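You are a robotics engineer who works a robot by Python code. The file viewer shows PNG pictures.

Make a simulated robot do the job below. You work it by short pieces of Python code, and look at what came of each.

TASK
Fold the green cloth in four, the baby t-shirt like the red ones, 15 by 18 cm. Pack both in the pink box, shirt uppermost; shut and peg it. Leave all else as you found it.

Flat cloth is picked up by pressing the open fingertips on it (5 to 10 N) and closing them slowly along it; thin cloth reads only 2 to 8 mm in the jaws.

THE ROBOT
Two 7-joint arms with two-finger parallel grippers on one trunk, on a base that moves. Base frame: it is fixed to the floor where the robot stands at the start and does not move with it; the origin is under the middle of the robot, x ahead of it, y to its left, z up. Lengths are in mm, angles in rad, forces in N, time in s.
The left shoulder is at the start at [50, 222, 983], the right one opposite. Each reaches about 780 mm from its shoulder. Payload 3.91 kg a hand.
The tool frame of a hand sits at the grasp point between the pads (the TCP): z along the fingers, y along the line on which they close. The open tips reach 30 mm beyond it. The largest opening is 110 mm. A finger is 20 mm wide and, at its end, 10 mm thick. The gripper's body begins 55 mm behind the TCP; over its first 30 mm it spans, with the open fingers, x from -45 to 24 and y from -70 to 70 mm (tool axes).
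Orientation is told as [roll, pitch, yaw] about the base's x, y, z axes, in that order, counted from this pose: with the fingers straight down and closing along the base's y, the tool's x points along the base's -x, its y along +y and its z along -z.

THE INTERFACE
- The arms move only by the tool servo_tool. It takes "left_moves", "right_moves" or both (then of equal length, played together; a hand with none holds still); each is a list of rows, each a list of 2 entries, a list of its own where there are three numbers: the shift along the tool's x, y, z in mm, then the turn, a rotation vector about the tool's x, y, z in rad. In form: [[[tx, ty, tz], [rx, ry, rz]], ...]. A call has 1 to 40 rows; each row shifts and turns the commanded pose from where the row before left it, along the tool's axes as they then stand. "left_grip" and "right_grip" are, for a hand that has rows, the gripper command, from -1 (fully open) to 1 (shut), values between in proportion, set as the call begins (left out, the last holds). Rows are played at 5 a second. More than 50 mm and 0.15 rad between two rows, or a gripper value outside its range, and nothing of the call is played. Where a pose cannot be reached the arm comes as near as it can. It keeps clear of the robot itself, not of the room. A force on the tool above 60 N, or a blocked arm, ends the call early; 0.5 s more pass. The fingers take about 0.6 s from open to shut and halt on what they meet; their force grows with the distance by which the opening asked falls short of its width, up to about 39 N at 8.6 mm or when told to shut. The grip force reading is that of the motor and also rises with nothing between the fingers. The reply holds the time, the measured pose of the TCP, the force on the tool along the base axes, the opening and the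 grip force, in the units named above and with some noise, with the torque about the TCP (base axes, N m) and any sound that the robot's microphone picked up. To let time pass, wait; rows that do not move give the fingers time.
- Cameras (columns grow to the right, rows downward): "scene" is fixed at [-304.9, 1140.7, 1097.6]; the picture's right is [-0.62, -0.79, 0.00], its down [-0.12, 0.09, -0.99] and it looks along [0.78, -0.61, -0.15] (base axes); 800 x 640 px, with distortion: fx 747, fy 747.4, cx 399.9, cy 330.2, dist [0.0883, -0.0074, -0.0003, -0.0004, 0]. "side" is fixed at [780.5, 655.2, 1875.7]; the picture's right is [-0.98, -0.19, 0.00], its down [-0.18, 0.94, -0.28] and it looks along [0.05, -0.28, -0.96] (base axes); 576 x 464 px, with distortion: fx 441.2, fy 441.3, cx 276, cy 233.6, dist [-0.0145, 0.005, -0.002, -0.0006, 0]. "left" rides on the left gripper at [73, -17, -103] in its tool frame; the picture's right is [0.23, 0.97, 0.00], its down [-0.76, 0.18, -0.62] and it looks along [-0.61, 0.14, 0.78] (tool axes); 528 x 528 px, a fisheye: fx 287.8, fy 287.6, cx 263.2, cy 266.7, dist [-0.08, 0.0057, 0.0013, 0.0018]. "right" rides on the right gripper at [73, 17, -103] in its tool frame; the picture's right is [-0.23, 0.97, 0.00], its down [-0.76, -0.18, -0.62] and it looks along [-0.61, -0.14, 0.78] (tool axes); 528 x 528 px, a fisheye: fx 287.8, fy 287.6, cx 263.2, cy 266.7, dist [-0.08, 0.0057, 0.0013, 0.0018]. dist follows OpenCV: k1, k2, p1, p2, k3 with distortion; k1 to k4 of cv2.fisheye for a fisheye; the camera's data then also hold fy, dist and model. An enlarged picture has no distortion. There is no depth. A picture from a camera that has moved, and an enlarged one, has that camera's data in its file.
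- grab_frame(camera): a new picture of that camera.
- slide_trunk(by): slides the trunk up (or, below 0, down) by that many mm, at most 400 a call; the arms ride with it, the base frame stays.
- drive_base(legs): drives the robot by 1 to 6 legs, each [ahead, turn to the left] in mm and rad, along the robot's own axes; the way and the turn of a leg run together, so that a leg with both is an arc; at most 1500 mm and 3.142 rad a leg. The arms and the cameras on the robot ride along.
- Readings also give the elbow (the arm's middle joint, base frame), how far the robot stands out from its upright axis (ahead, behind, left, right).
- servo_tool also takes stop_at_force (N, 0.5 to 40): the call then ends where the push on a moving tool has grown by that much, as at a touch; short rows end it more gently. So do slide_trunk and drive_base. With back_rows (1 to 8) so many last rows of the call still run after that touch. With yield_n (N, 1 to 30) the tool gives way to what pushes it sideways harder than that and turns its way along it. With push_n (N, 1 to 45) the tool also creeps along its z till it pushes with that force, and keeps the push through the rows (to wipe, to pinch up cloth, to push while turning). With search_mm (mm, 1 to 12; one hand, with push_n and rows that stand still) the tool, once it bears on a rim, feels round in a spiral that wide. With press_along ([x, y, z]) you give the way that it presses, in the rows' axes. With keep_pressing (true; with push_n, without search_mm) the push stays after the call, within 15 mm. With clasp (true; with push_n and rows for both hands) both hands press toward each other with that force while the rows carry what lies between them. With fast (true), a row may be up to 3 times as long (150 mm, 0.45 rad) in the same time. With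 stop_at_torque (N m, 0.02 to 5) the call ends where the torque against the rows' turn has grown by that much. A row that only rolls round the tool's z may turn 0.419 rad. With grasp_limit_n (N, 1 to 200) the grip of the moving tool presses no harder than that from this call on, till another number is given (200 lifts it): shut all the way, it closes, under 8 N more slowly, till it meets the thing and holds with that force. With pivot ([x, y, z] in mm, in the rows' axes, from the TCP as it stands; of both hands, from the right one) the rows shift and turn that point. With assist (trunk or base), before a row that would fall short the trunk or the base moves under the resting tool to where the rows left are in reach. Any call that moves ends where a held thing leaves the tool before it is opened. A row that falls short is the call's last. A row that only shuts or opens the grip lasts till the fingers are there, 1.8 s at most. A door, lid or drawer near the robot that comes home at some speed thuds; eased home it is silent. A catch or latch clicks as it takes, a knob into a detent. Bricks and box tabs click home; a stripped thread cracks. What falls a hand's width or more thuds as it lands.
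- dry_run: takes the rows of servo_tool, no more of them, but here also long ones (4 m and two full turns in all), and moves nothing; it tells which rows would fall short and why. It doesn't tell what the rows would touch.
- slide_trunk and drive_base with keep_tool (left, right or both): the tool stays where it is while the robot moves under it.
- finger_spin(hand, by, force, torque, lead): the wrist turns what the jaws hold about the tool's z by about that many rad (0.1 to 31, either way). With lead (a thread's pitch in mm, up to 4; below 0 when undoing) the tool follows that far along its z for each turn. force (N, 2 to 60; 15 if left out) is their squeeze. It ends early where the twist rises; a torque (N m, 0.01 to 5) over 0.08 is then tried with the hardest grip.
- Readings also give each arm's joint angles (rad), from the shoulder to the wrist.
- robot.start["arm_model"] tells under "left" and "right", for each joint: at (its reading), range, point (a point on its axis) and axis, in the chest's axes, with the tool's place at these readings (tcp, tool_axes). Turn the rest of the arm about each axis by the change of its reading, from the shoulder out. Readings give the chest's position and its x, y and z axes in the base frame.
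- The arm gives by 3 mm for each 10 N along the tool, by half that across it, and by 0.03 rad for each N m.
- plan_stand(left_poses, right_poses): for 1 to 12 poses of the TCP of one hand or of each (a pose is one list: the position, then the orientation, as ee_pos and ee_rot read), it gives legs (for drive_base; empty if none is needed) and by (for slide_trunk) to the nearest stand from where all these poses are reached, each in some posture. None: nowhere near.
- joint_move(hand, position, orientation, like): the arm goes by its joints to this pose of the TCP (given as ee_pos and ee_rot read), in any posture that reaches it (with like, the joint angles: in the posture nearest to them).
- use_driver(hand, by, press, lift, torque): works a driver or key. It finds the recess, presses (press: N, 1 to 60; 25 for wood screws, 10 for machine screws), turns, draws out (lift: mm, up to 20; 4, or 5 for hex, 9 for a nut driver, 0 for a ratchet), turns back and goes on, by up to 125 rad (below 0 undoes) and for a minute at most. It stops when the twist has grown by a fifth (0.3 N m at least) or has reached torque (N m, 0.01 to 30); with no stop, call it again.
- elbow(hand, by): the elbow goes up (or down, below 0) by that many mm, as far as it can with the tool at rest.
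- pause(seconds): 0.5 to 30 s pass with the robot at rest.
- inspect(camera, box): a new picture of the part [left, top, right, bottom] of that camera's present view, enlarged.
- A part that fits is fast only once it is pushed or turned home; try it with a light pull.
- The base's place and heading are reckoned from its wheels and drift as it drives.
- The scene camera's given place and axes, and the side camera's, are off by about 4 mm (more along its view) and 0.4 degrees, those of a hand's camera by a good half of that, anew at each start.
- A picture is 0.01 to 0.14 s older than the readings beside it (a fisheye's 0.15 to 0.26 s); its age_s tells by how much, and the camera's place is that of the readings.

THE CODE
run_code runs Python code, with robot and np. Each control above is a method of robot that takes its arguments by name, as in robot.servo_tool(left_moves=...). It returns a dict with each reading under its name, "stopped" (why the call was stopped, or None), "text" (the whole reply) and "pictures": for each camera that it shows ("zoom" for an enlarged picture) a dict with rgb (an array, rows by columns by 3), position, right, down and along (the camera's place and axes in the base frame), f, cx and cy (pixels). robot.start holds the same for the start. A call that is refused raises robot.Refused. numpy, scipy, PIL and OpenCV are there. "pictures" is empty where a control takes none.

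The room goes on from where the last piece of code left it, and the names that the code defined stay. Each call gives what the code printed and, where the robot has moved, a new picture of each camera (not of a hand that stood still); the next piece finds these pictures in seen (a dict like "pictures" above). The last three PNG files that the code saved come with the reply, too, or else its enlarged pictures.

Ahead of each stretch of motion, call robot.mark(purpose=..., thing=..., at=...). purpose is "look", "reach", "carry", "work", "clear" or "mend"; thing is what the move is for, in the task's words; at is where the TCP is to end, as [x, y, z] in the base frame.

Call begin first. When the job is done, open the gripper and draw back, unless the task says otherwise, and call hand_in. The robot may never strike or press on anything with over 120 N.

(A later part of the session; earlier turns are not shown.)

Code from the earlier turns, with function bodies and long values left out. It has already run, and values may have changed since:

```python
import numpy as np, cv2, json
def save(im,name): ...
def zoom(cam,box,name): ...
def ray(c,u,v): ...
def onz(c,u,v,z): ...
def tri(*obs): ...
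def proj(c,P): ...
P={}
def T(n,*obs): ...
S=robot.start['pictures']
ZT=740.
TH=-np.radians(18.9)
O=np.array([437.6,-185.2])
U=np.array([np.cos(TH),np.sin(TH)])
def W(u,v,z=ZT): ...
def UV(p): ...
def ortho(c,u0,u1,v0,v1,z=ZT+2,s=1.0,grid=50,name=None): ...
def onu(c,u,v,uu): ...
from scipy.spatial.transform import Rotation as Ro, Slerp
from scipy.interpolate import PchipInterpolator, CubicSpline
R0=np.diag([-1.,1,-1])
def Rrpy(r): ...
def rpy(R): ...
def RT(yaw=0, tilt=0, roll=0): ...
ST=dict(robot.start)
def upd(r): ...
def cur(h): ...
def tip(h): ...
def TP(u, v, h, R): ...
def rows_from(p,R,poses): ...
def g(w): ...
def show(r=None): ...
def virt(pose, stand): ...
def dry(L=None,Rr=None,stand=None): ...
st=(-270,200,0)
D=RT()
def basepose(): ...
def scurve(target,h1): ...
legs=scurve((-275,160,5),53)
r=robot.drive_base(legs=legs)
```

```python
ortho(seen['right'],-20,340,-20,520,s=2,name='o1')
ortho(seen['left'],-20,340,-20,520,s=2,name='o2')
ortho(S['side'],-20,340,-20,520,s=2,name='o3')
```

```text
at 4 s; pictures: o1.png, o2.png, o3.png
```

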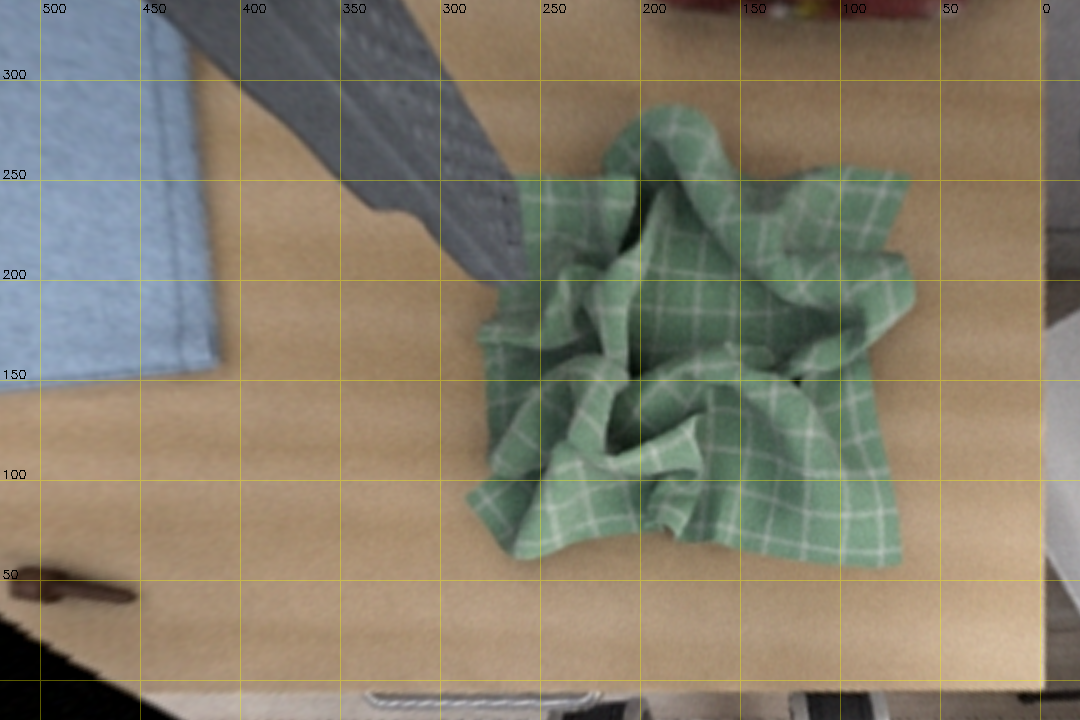

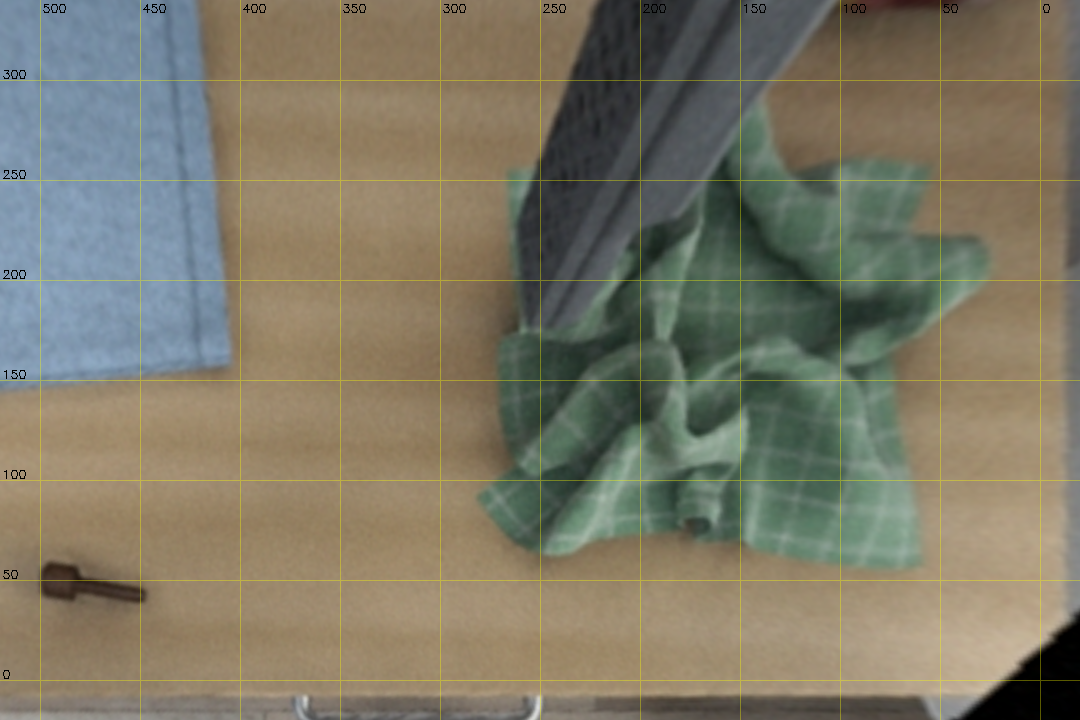

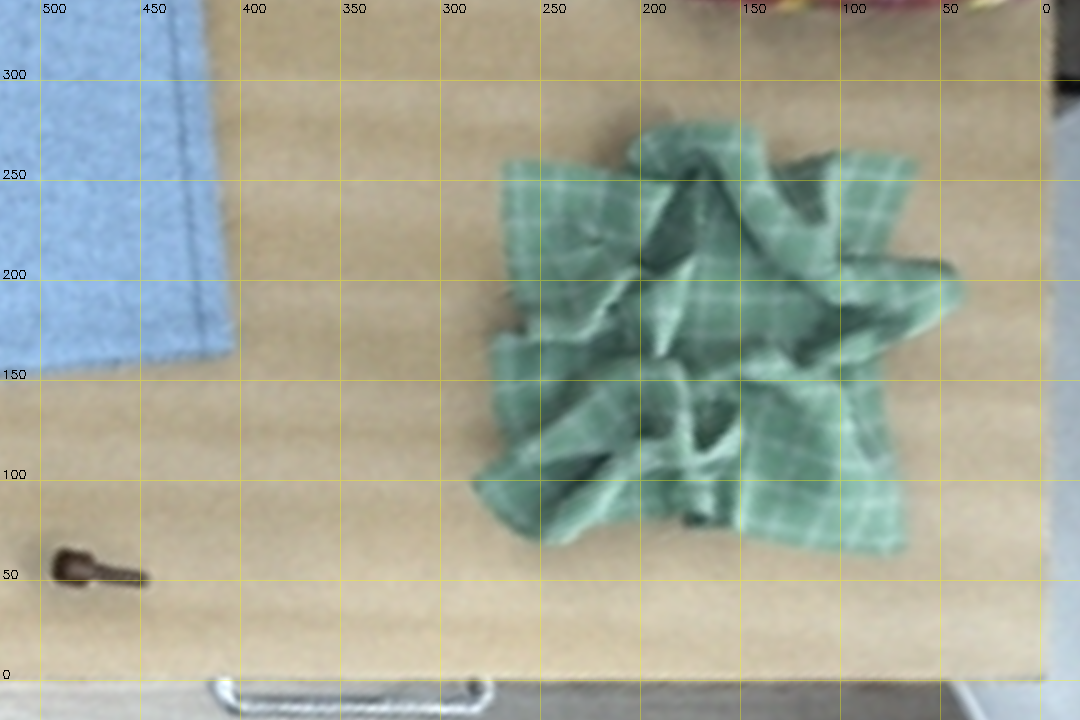

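```python
def hx(c,u,v,z=ZT+2):  # re-observation of an ortho reading
    px=proj(c,W(u,v,z))[0]; return (c,px[0],px[1])
for n,a,b in[('A',(57,69),(56,60)),('B',(91,287),(92,281)),('D',(252,64),(256,55)),('hem',(156,411),(157,405))]:
    p,e=tri(hx(seen['right'],*a),hx(seen['left'],*b)); print(n,UV(p),e)
def path(paths,step=35,rot=0.11,ease=True,nmin=2,n=None):
    # paths: dict hand -> list of (p,R) waypoints (same count); returns dict hand -> list of poses
    hs=list(paths); Wp={h:[cur(h)]+list(paths[h]) for h in hs}; m=len(Wp[hs[0]])
    seg=np.array([max(max(np.linalg.norm(Wp[h][i+1][0]-Wp[h][i][0])/step,Ro.from_matrix(Wp[h][i][1].T@Wp[h][i+1][1]).magnitude()/rot,1e-3) for h in hs) for i in range(m-1)])
    t=np.r_[0,np.cumsum(seg)]
    N=n or max(nmin,int(np.ceil(t[-1]*(1.25 if ease else 1))))
    while True:
        x=np.arange(1,N+1)/N
        s=(0.45*x+0.55*(3*x**2-2*x**3)) if ease else x
        s=np.clip(s*t[-1],0,t[-1]); out={}; ok=True
        for h in hs:
            Rs=[w[1] for w in Wp[h]]; tp=np.array([w[0]+30*w[1][:,2] for w in Wp[h]])
            pp=PchipInterpolator(t,tp)(s); RR=Slerp(t,Ro.from_matrix(np.array(Rs)))(s).as_matrix()
            out[h]=[(q-30*Q[:,2],Q) for q,Q in zip(pp,RR)]
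            for a,b in rows_from(*cur(h),out[h]):
                if np.linalg.norm(a)>49 or np.linalg.norm(b)>0.148: ok=False
        if ok: return out
        N+=1
def go(L=None,Rr=None,lg=None,rg=None,step=35,rot=0.11,ease=True,n=None,test=False,hold=0,**kw):
    ps={}
    if L: ps['left']=L
    if Rr: ps['right']=Rr
    o=path(ps,step,rot,ease,n=n); rows={h:rows_from(*cur(h),o[h])+[[[0,0,0],[0,0,0]]]*hold for h in o}
    N=len(next(iter(rows.values())))
    if test:
        print(N,'rows:',robot.dry_run(**{h+'_moves':rows[h][:40] for h in rows})['text']); return
    for i in range(0,N,40):
        a={h+'_moves':rows[h][i:i+40] for h in rows}
        if lg is not None: a['left_grip']=lg
        if rg is not None: a['right_grip']=rg
        r=robot.servo_tool(**a,**kw); upd(r)
        if r['stopped']: break
    show(r)
    extra=[l for l in r['text'].split('\n') if not any(l.startswith(k) for k in('time','left_','right_','trunk','robot x','stands','chest'))]
    if extra: print(extra)
    return r
RL=RT(-45); RRt=RT(45)
gC=(254-24,267-24); gD=(254-22,61+27)
go([TP(150,320,160,RT(-20)),TP(*gC,55,RL)],[TP(180,100,150,RT(25)),TP(*gD,55,RRt)],test=True)
```

```text
A [ 55.3  71.3 755.3] [1.6, 1.6]
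B [ 89.7 282.8 751.4] [0.2, 0.2]
D [244.4  67.3 756.6] [0.8, 0.8]
hem [153.1 403.6 751.1] [0.2, 0.2]
11 rows: every row is in reach
at 4 s; pictures: scene, side
```

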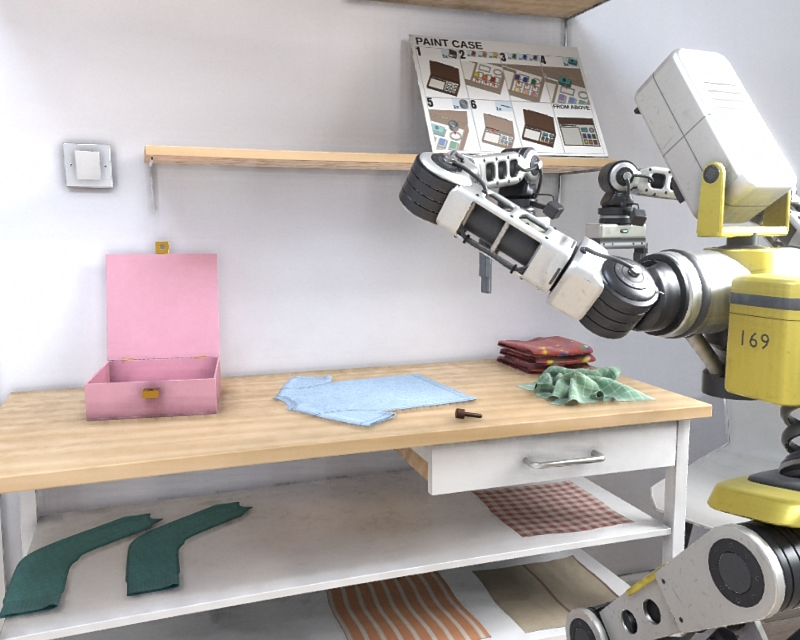

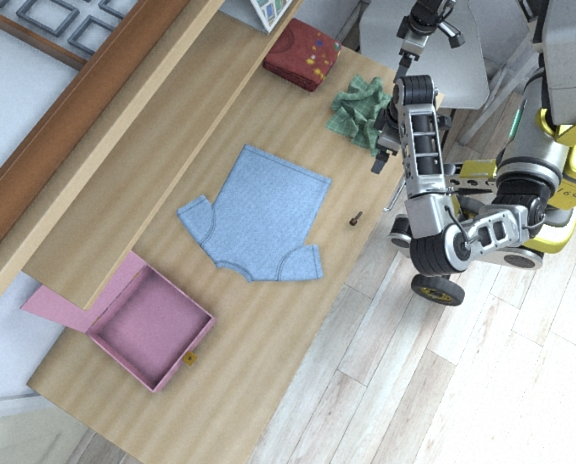

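```python
robot.mark(purpose='reach',thing='green cloth',at=W(*gC,ZT+32).tolist())
r=go([TP(150,320,160,RT(-20)),TP(*gC,60,RL)],[TP(180,105,150,RT(22)),TP(*gD,60,RRt)],lg=g(32),rg=g(32))
```

```text
t 7.1 stopped: None
left tip [230.3 242.9  60.4] rpy [ -0.1   0.  -45. ] F [-0.1, 0.5, -1.0] w 31.6 gf 0.0 elb [  39.9  458.9 1032. ]
right tip [232.3  87.2  60.1] rpy [-0.2  0.2 45.1] F [0.4, 0.6, -0.2] w 32.2 gf 0.1 elb [  75.2 -153.7 1033. ]
base [-273.9  160.5] 5.6 chest z 982.1
["left joints allow a turn about the tool's z of: [0.0, -6.283]", "right joints allow a turn about the tool's z of: [6.109, 0.0]"]
at 7 s; pictures: scene, right, left, side
```

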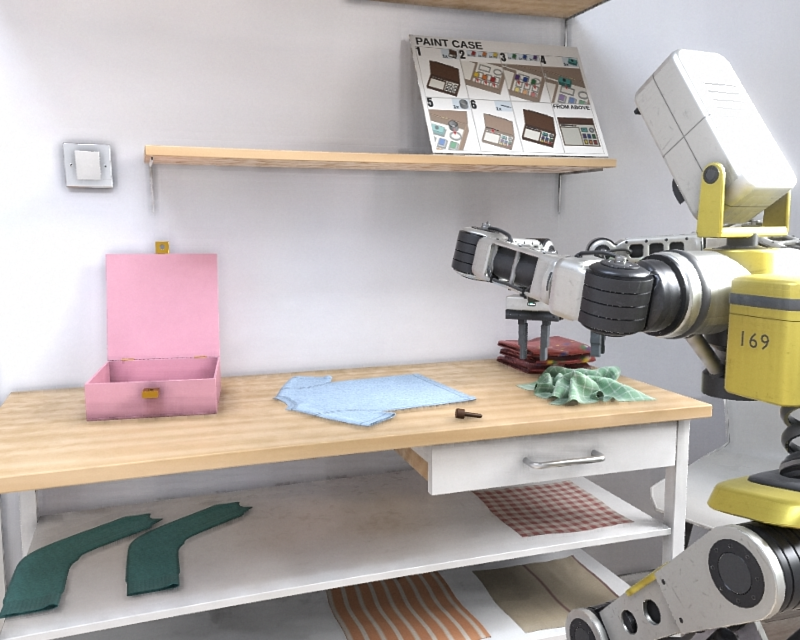

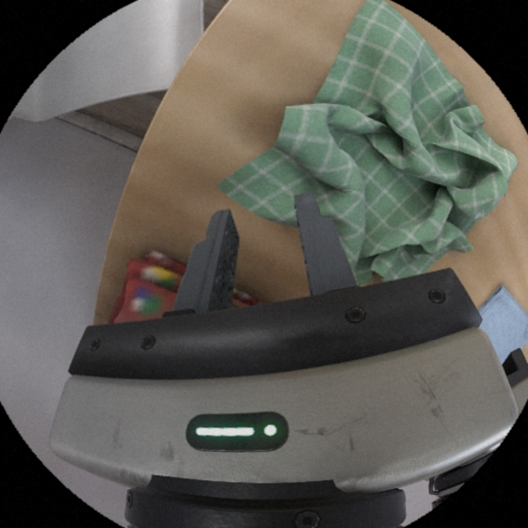

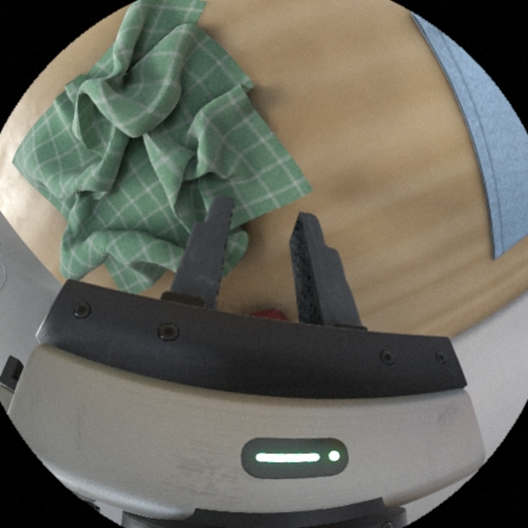

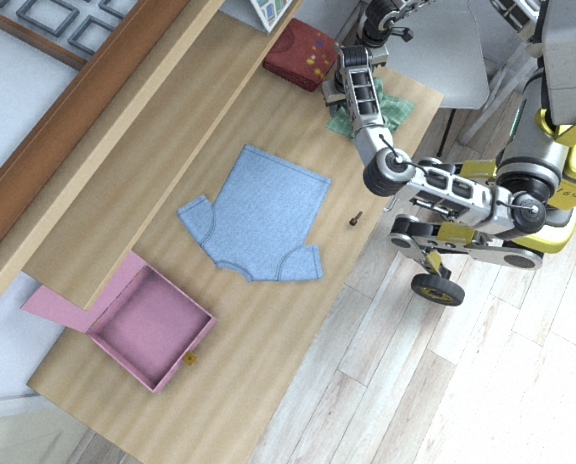

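```python
print(ST['left_joint angles'],ST['right_joint angles'])
prev={k:v for k,v in seen.items()}
def foot(c,pose,w,col=(255,0,0),im=None,scale=1):
    p,R=pose; t=p+30*R[:,2]
    im=np.ascontiguousarray(c['rgb']).copy() if im is None else im
    for s in(-1,1):
        pts=[t+R[:,0]*a+R[:,1]*s*(w/2+b) for a,b in[(-10,0),(10,0),(10,10),(-10,10)]]
        cv2.polylines(im,[np.round(proj(c,pts)*16).astype(np.int32)],True,col,1,cv2.LINE_AA,4)
    return im
zl=zoom('left',[170,110,360,300],'zl'); zr=zoom('right',[170,110,360,300],'zr')
im1=foot(zl,TP(*gC,5,RL),32); im1=foot(zl,cur('left'),32,(0,0,255),im1)
im2=foot(zr,TP(*gD,5,RRt),32); im2=foot(zr,cur('right'),32,(0,0,255),im2)
save(np.hstack([im1,im2]),'o.png')
for n,a,b in[('C',(313,190),None),('D',None,(218,185))]:
    c=seen['left'] if a else seen['right']; uv=a or b
    for z in(742,747,752): print(n,UV(onz(c,*uv,z)))
p,e=tri((seen['left'],13,160),(seen['right'],375,-2)); print(UV(p),e)
```

```text
[1.752, 0.211, -1.73, 1.246, -1.361, 1.515, -3.012] [1.773, 0.501, -1.744, 1.485, -1.389, 1.518, -2.866]
C [254.1 270.2 742. ]
C [251.8 270.5 747. ]
C [249.5 270.9 752. ]
D [250.8  61.5 742. ]
D [248.7  61.1 747. ]
D [246.5  60.8 752. ]
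[ 59.1  69.6 745.1] [2.3, 2.3]
at 7 s; pictures: zl.png, zr.png, o.png
```

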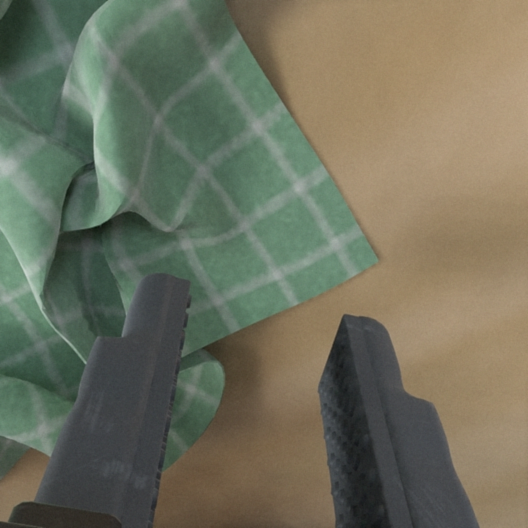

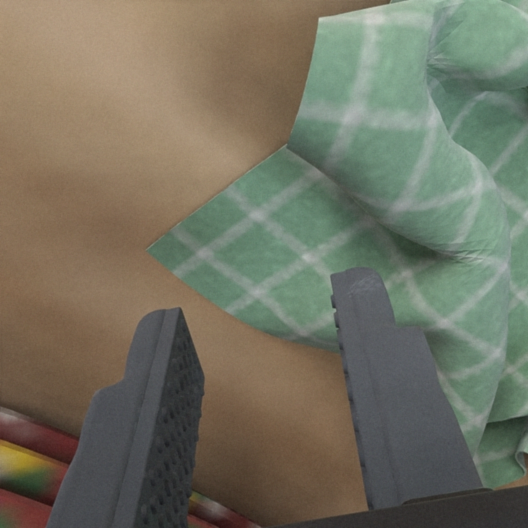

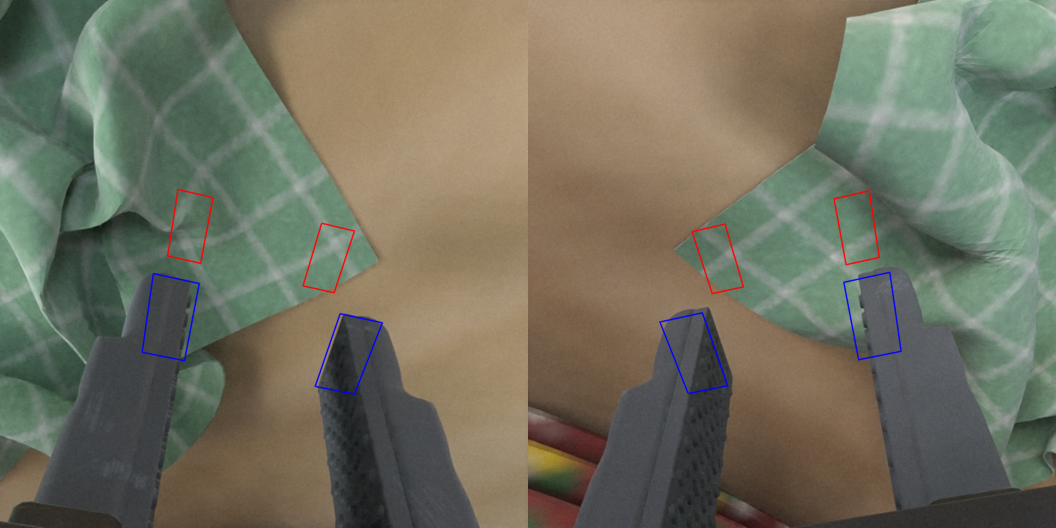

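```python
RL=RT(-35); RRt=RT(32)
gC=(228,245); gD=(235,89)
r=go([TP(*gC,16,RL)],[TP(*gD,16,RRt)],step=20)
Z0=[[0,0,0],[0,0,0]]
def still(hands,n,grip=None,**kw):
    a={h+'_moves':[Z0]*n for h in hands}
    if grip is not None:
        for h in hands: a[h+'_grip']=grip
    r=robot.servo_tool(**a,**kw); show(r)
    extra=[l for l in r['text'].split('\n') if not any(l.startswith(k) for k in('time','left_','right_','trunk','robot x','stands','chest','left joints','right joints'))]
    if extra: print(extra)
    return r
B=('left','right')
r=still(B,3,push_n=7)
```

```text
t 8.2 stopped: None
left tip [228.2 245.2  15.7] rpy [  0.    0.1 -35.1] F [-0.7, -0.9, 0.8] w 31.6 gf 0.0 elb [  41.8  462.7 1012. ]
right tip [234.4  89.7  15.8] rpy [ 0.  0. 32.] F [-0.5, 0.3, 0.1] w 32.2 gf 0.1 elb [  79.7 -151.1 1013. ]
base [-273.9  160.5] 5.6 chest z 982.1
["left joints allow a turn about the tool's z of: [0.175, -6.109]", "right joints allow a turn about the tool's z of: [5.76, -0.349]"]
t 9.2 stopped: None
left tip [228.2 245.2   7.8] rpy [  0.    0.1 -35.2] F [0.9, 0.3, 1.9] w 31.6 gf 0.0 elb [  42.1  461.7 1008. ]
right tip [234.8  89.5   6.7] rpy [ 0.1 -0.1 32.1] F [-0.4, 0.3, 0.9] w 32.2 gf 0.0 elb [  79.7 -151.1 1008. ]
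base [-273.9  160.5] 5.6 chest z 982.1
at 9 s; pictures: scene, right, left, side
```

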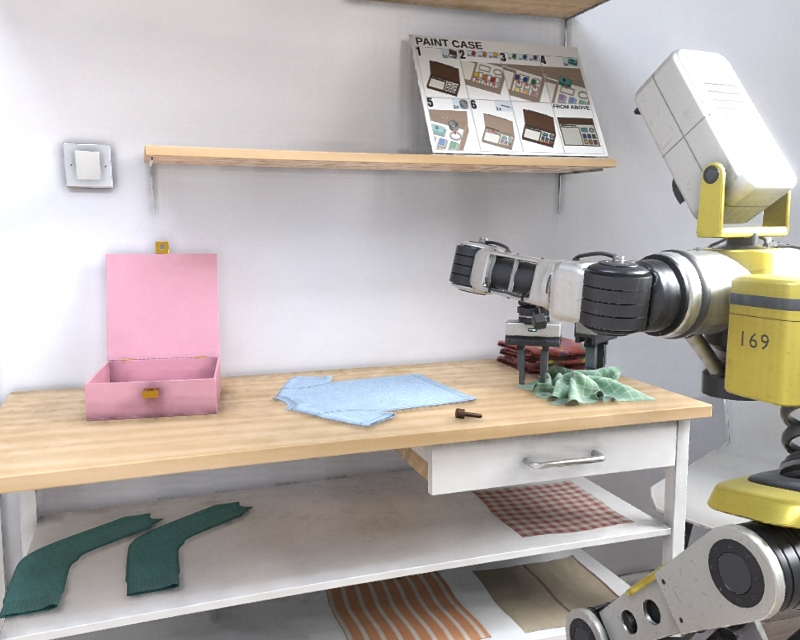

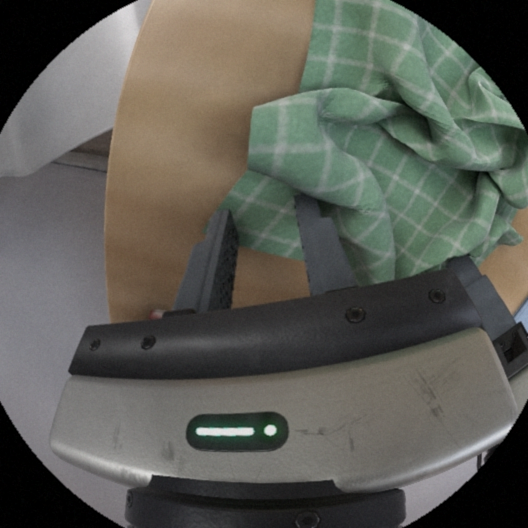

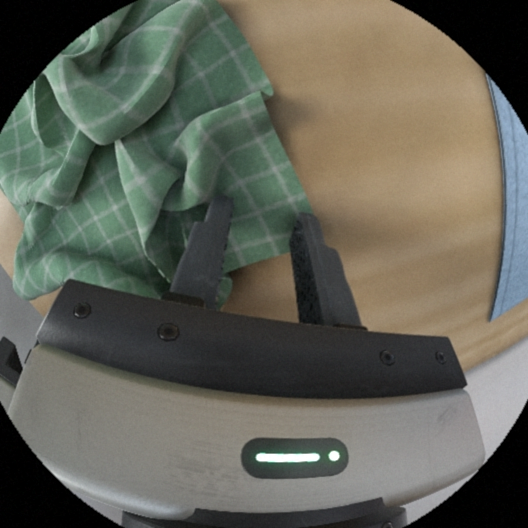

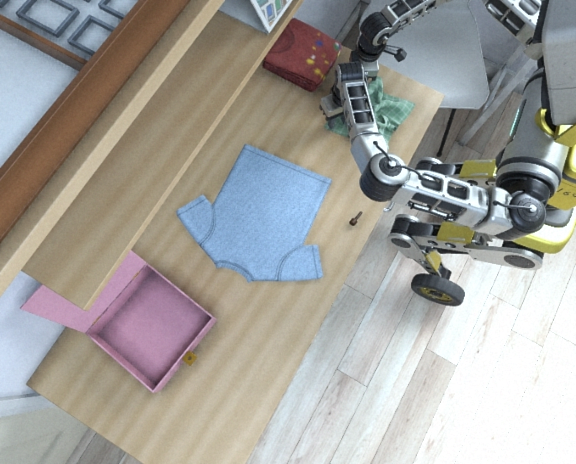

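```python
r=still(B,6,push_n=7)
zl=zoom('left',[170,110,360,300],'zl'); zr=zoom('right',[170,110,360,300],'zr')
```

```text
t 10.8 stopped: None
left tip [228.1 244.5   1.5] rpy [  0.    0.  -35.2] F [0.0, 1.6, 2.4] w 31.6 gf 0.1 elb [  42.4  460.8 1004. ]
right tip [234.8  89.9   1.3] rpy [-0.1 -0.2 32.1] F [-0.7, -1.0, 6.8] w 32.2 gf 0.0 elb [  80.3 -149.9 1006. ]
base [-273.9  160.5] 5.6 chest z 982.2
at 11 s; pictures: scene, right, left, side, zl.png, zr.png
```

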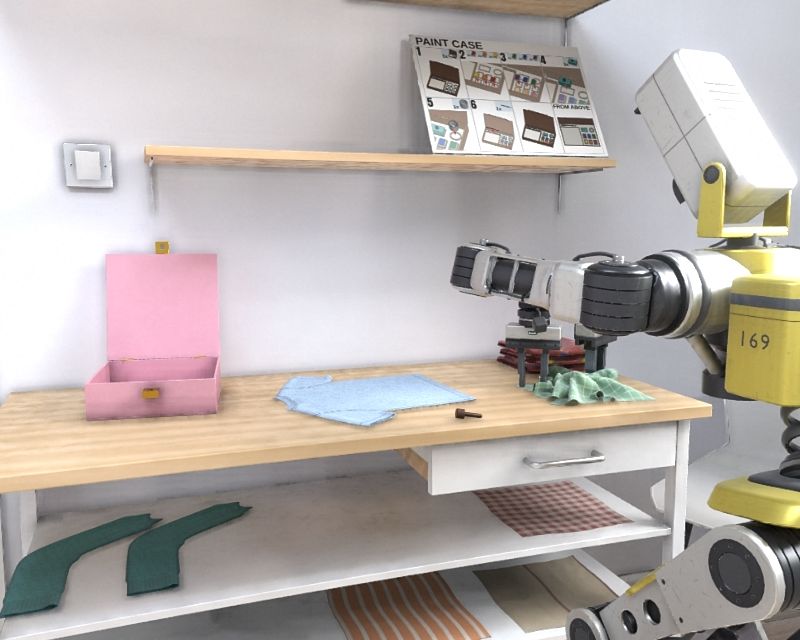

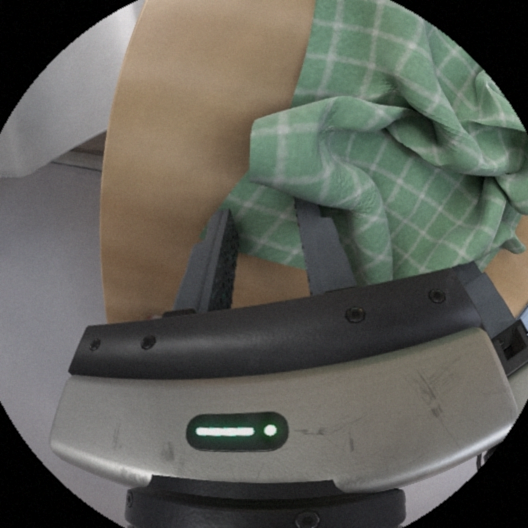

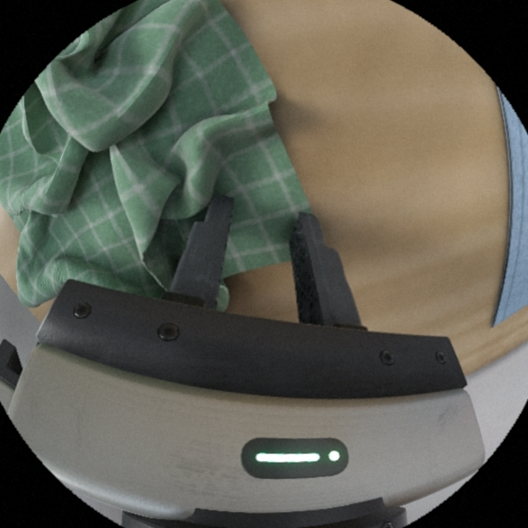

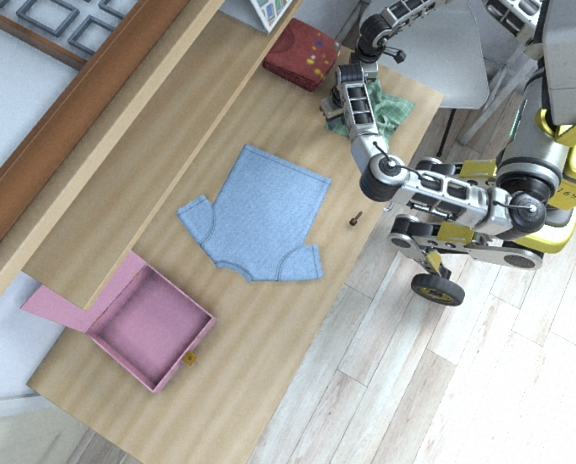

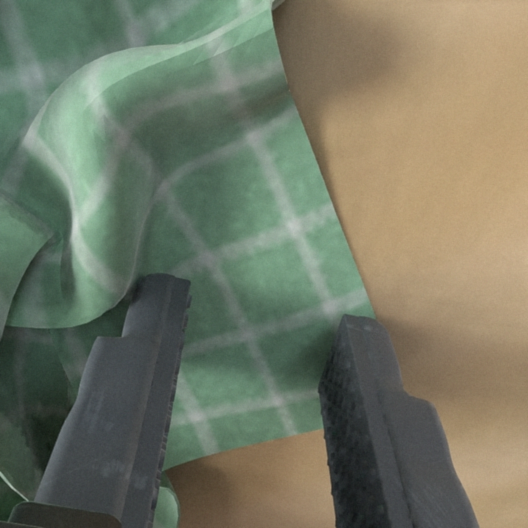

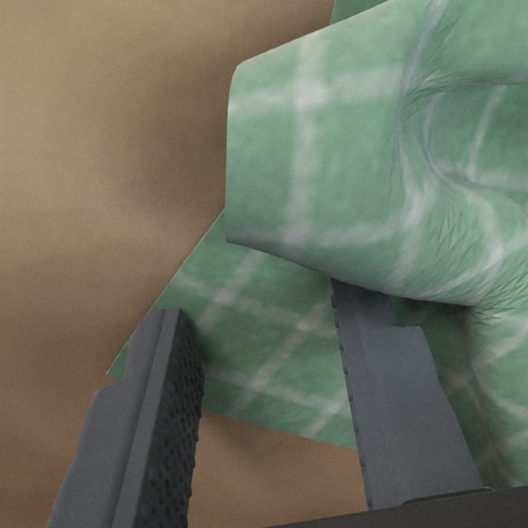

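```python
robot.mark(purpose='work',thing='green cloth',at=W(*gC,ZT+31).tolist())
r=still(B,2,push_n=7)
r=still(B,6,grip=1,push_n=7,grasp_limit_n=30)
zl=zoom('left',[170,110,360,300],'zl'); zr=zoom('right',[170,110,360,300],'zr')
```

```text
t 11.4 stopped: None
left tip [228.1 244.5   1.3] rpy [  0.1  -0.1 -35.2] F [-0.5, 2.3, 6.8] w 31.9 gf 0.5 elb [  42.4  460.8 1004. ]
right tip [234.8  89.8   1.3] rpy [-0.1 -0.2 32.1] F [-0.3, -1.2, 5.8] w 32.2 gf 0.1 elb [  80.3 -149.9 1006. ]
base [-273.9  160.5] 5.6 chest z 982.2
t 17.6 stopped: None
left tip [228.5 244.8   1.4] rpy [  0.4   0.  -35.1] F [-0.2, 2.8, 7.0] w 1.7 gf 39.0 elb [  42.4  460.8 1004. ]
right tip [235.2  90.3   1.4] rpy [ 0.2 -0.2 32.1] F [1.7, 0.0, 7.2] w 0.0 gf 10.9 elb [  80.3 -149.9 1005. ]
base [-273.9  160.5] 5.6 chest z 982.2
at 18 s; pictures: scene, right, left, side, zl.png, zr.png
```

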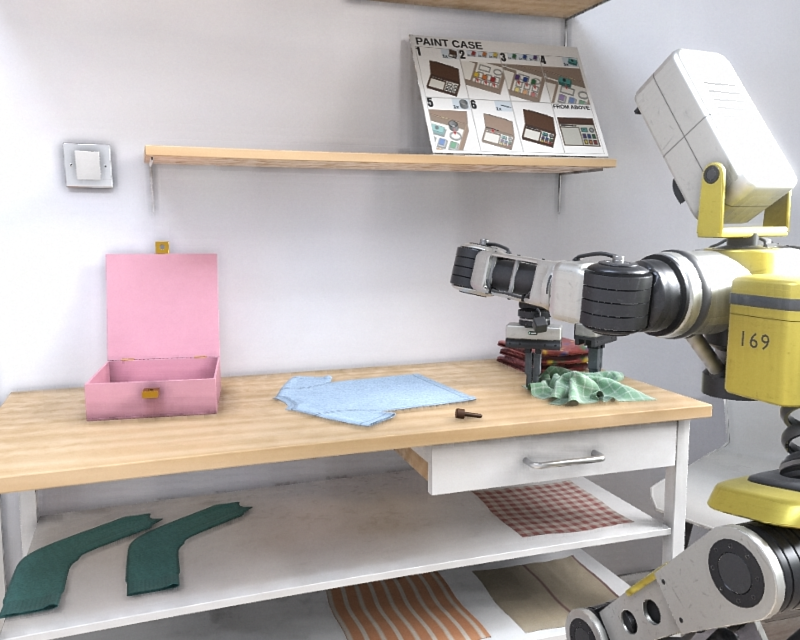

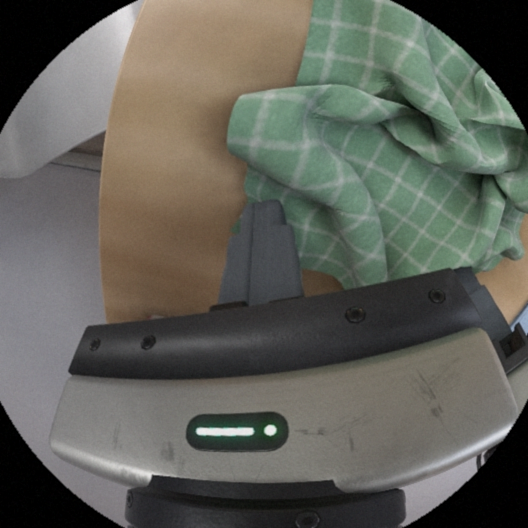

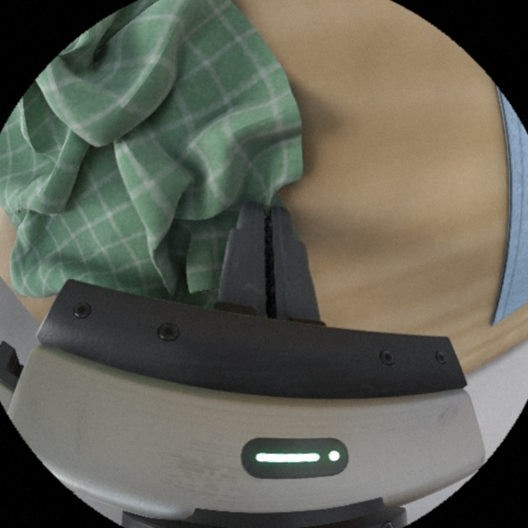

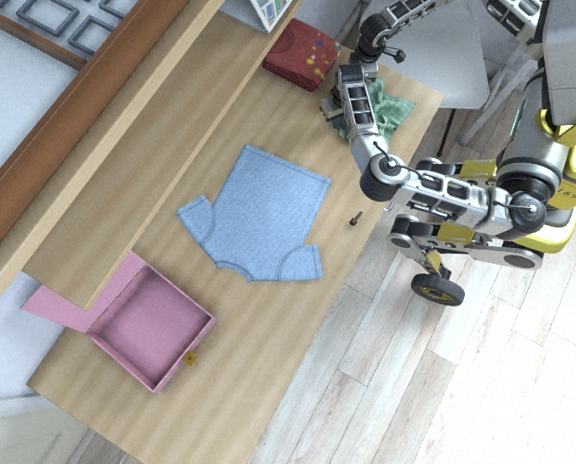

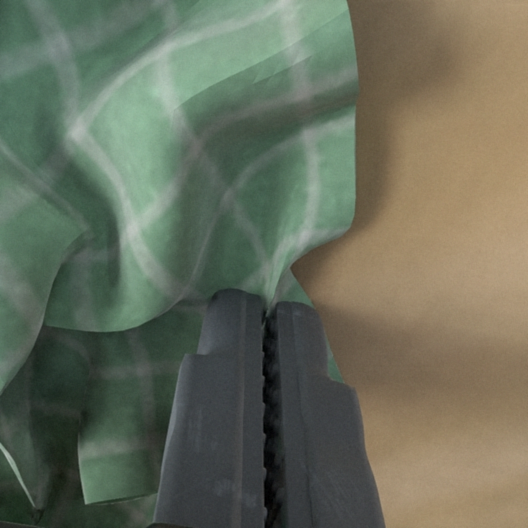

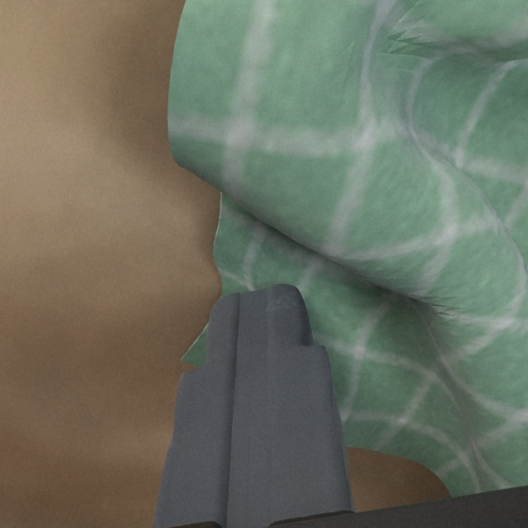

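```python
robot.mark(purpose='carry',thing='green cloth',at=W(*gD,ZT+55).tolist())
r=go(None,[TP(gD[0],gD[1],24,RRt)],step=15)
zr=zoom('right',[170,110,360,300],'zr')
```

```text
t 19.2 stopped: None
left tip [228.5 244.8   1.4] rpy [  0.4   0.  -35.1] F [-0.8, 3.2, 7.3] w 1.7 gf 38.8 elb [  42.4  460.8 1004. ]
right tip [234.5  88.3  20.7] rpy [ 0.2  0.  32. ] F [-0.9, -1.3, 0.1] w 0.0 gf 11.2 elb [  79.  -152.4 1013. ]
base [-273.9  160.5] 5.6 chest z 982.1
["right joints allow a turn about the tool's z of: [5.76, -0.349]"]
at 19 s; pictures: scene, right, side, zr.png
```

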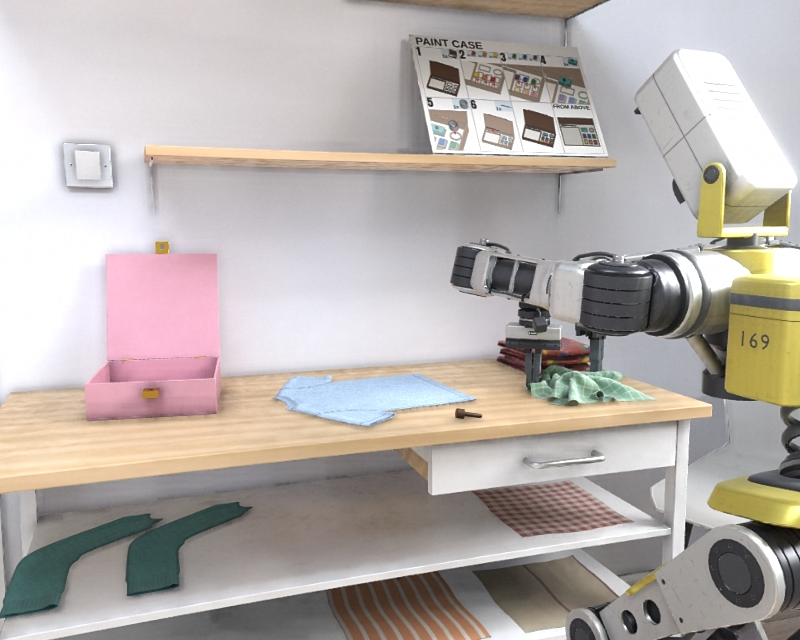

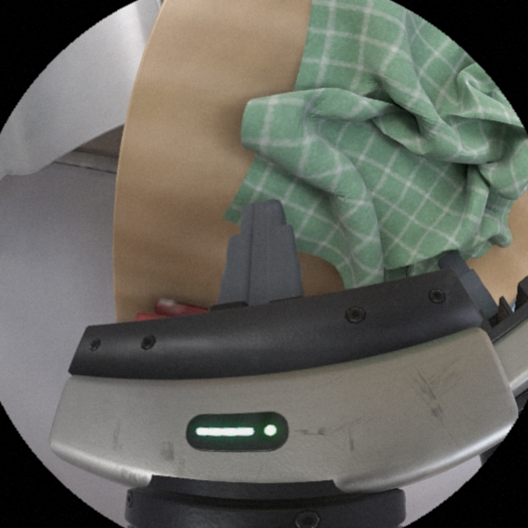

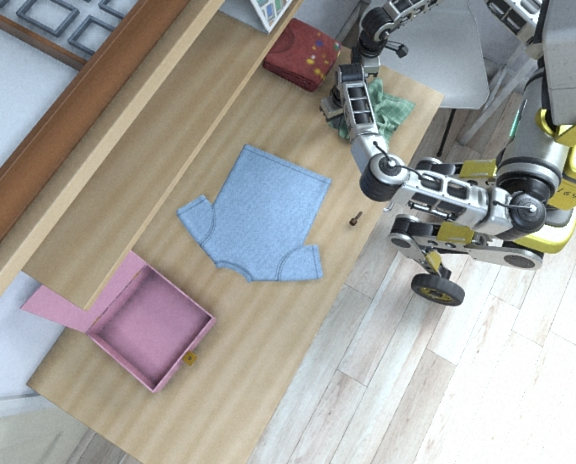

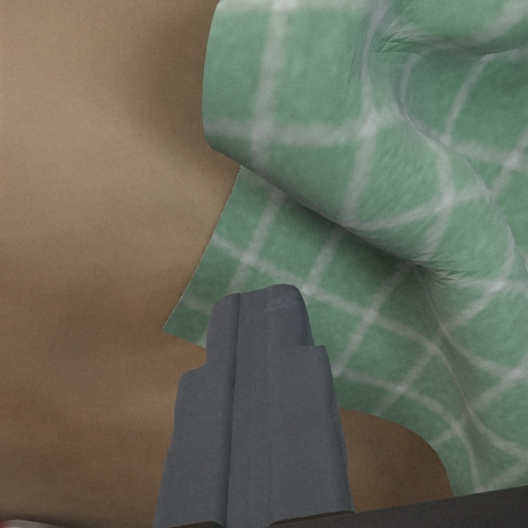

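```python
# calibrate hand-camera roll offsets from where the shut fingertips appear
for h,z,px in(('right',zr,(237,293)),('left',zl,(270,302))):
    p,R=cur(h); q=p+30*R[:,2]+10*R[:,0]
    print(h,proj(z,q),px,z['f'])
ortho(seen['right'],170,290,20,200,z=741,s=5,grid=10,name='o')
```

```text
right [[244.3 298.2]] (237, 293) 657.8
left [[269.6 299. ]] (270, 302) 657.8
at 19 s; pictures: o.png
```

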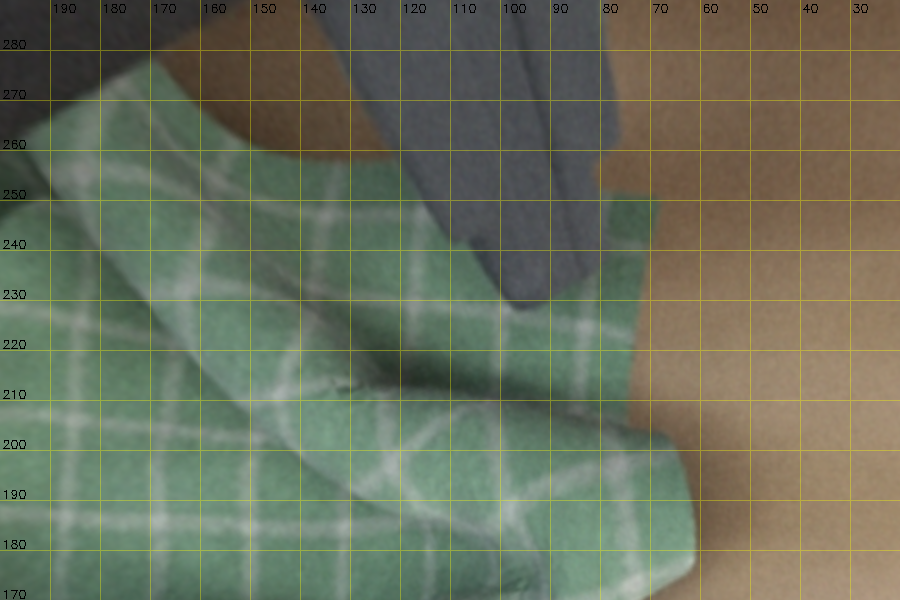

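```python
robot.mark(purpose='mend',thing='green cloth',at=W(239,104,ZT+31).tolist())
RRt=RT(-3); gD=(239,104)
r=go(None,[TP(gD[0],gD[1]-3,22,RT(10)),TP(*gD,5,RRt)],rg=g(48),step=12,rot=0.13)
r=still(['right'],6,push_n=8)
zr=zoom('right',[170,110,360,300],'zr0')
r=still(['right'],3,grip=1,push_n=8)
zr=zoom('right',[170,110,360,300],'zr')
```

```text
t 20.8 stopped: None
left tip [228.5 244.8   1.4] rpy [  0.4   0.  -35.1] F [-0.8, 3.3, 7.2] w 1.7 gf 38.7 elb [  42.4  460.8 1004. ]
right tip [239.4 104.4   4. ] rpy [-0.2 -0.3 -3.1] F [0.3, -0.9, 0.1] w 48.1 gf 0.0 elb [  84.6 -134.7 1007. ]
base [-273.9  160.5] 5.6 chest z 982.1
["right joints allow a turn about the tool's z of: [5.061, -0.873]"]
t 22.2 stopped: None
left tip [228.4 244.9   1.4] rpy [  0.4   0.  -35.1] F [-0.2, 2.7, 7.0] w 1.7 gf 39.1 elb [  42.4  460.8 1004. ]
right tip [239.7 104.7   1.4] rpy [-0.1 -0.4 -3. ] F [-0.8, -1.5, 7.4] w 48.1 gf 0.1 elb [  84.6 -134.7 1005. ]
base [-273.9  160.5] 5.6 chest z 982.1
t 24.5 stopped: None
left tip [228.4 244.8   1.4] rpy [  0.4   0.  -35.1] F [-0.5, 2.8, 7.5] w 1.7 gf 38.8 elb [  42.4  460.8 1004. ]
right tip [240.  104.5   1.5] rpy [ 0.  -0.5 -3.2] F [-0.8, -0.4, 6.3] w 2.3 gf 39.5 elb [  84.9 -135.6 1005. ]
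base [-273.9  160.5] 5.6 chest z 982.1
at 25 s; pictures: scene, right, side, zr0.png, zr.png
```

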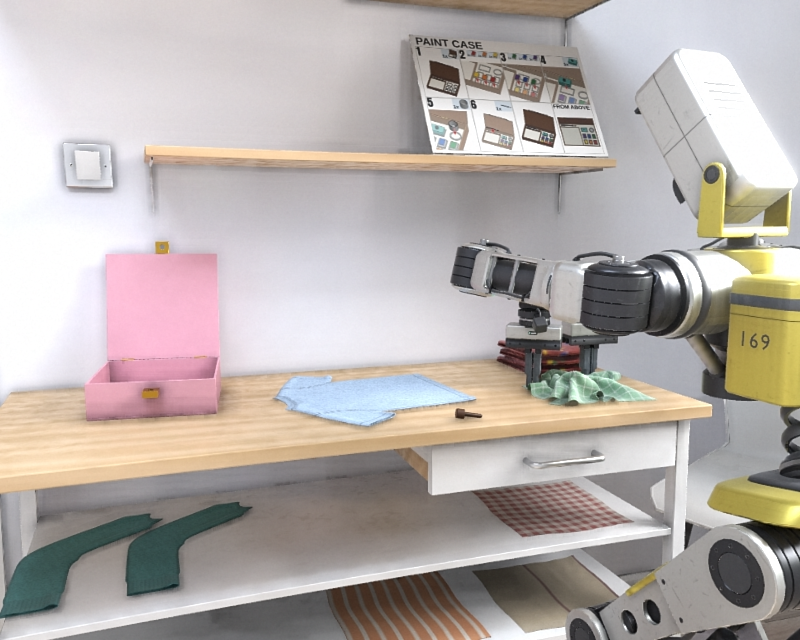

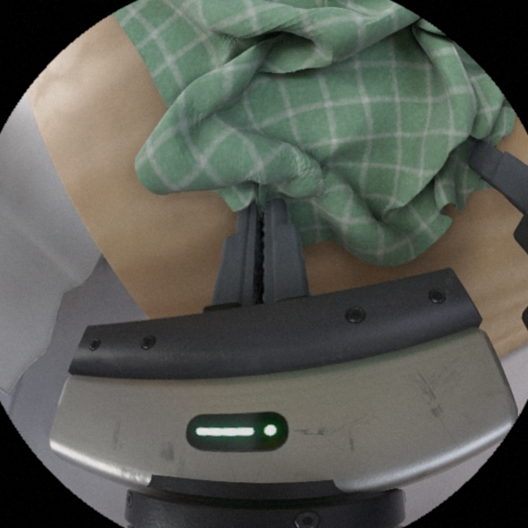

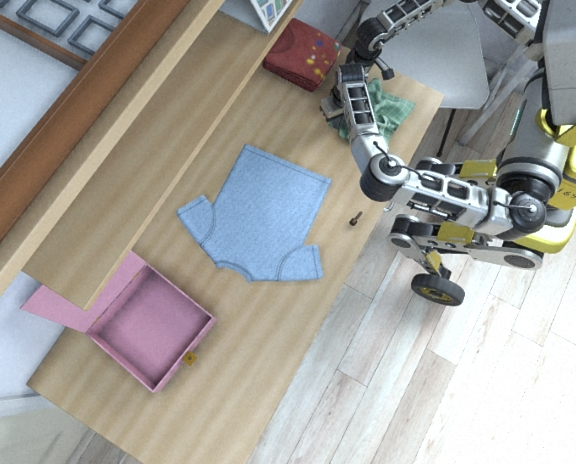

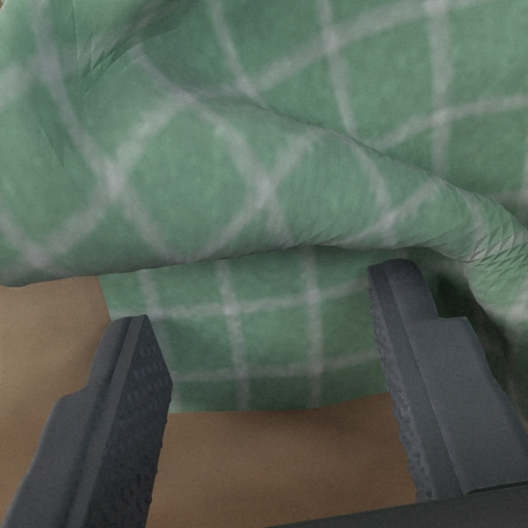

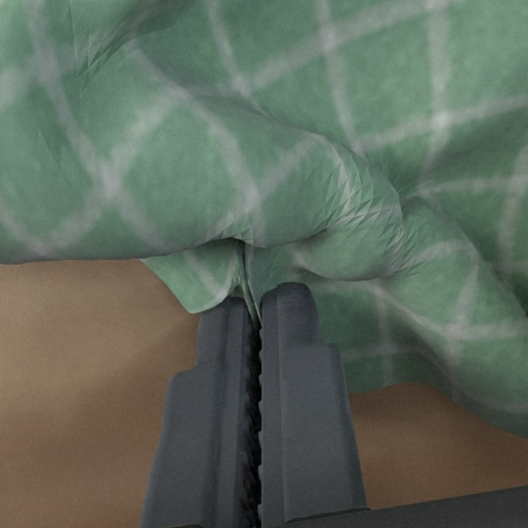

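```python
RL=RT(-35); RRt=RT(5)
Lp=[TP(215,262,90,RL),TP(175,300,220,RL),TP(165,312,320,RL)]
Rp=[TP(222,108,90,RT(0)),TP(182,122,220,RRt),TP(172,127,320,RRt)]
o=path({'left':Lp,'right':Rp},25); print(robot.dry_run(left_moves=rows_from(*cur('left'),o['left']),right_moves=rows_from(*cur('right'),o['right']))['text'])
robot.mark(purpose='work',thing='green cloth',at=Lp[-1][0].tolist())
r=go(Lp,Rp,step=25)
```

```text
every row is in reach
t 28.5 stopped: None
left tip [165.1 313.5 316.2] rpy [ -0.2   0.  -35.1] F [1.5, 1.5, -2.2] w 1.7 gf 39.2 elb [ -20.4  493.2 1146. ]
right tip [174.1 127.8 316.4] rpy [-0.3  0.4  4.8] F [-0.1, 0.5, -1.8] w 2.3 gf 38.8 elb [  21.   -94.1 1177. ]
base [-273.9  160.5] 5.6 chest z 982.2
["left joints allow a turn about the tool's z of: [0.0, -6.283]", "right joints allow a turn about the tool's z of: [5.585, -0.873]"]
at 29 s; pictures: scene, right, left, side
```

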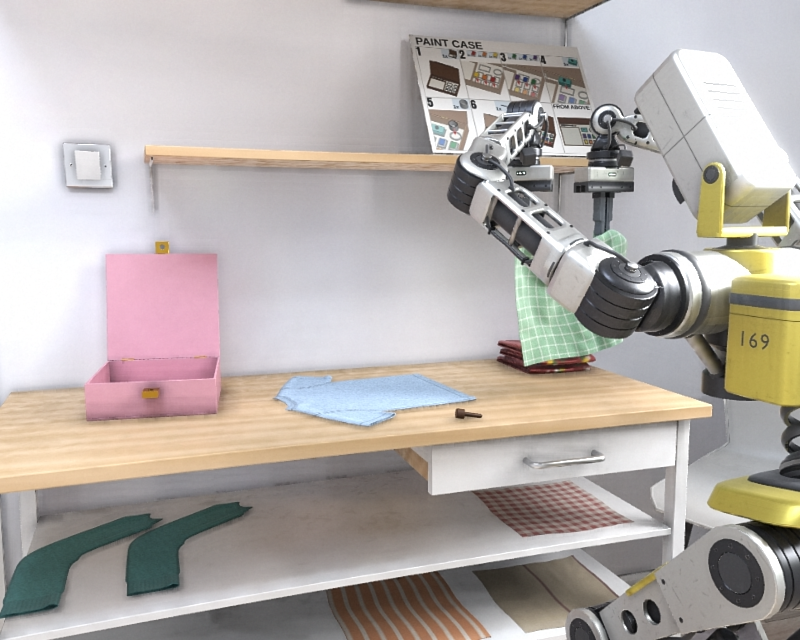

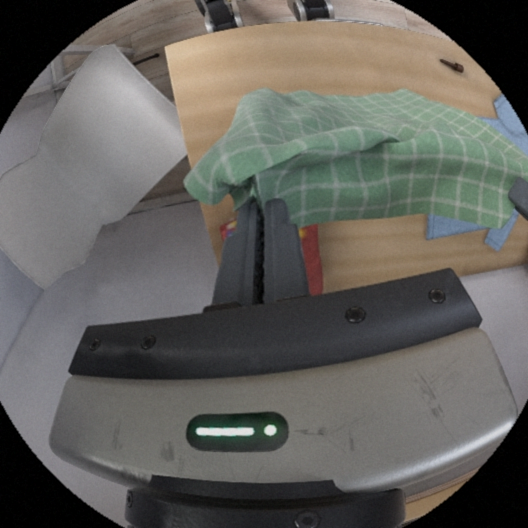

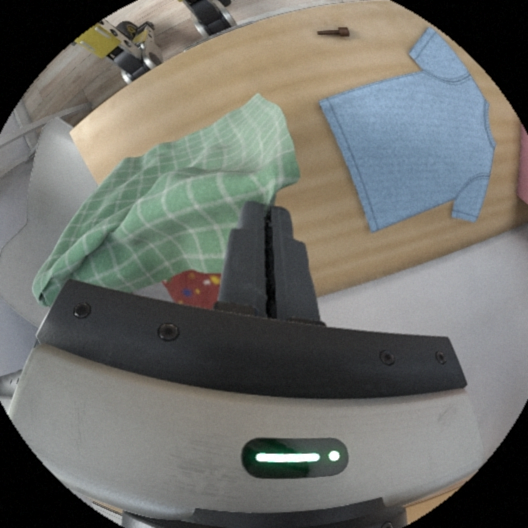

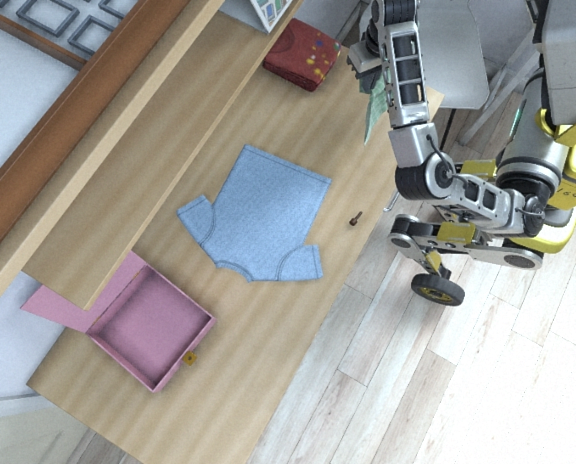

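```python
zoom('scene',[470,190,670,390],'h1'); zoom('right',[150,40,528,300],'h2'); zoom('left',[20,60,340,330],'h3')
```

```text
at 32 s; pictures: h1.png, h2.png, h3.png
```

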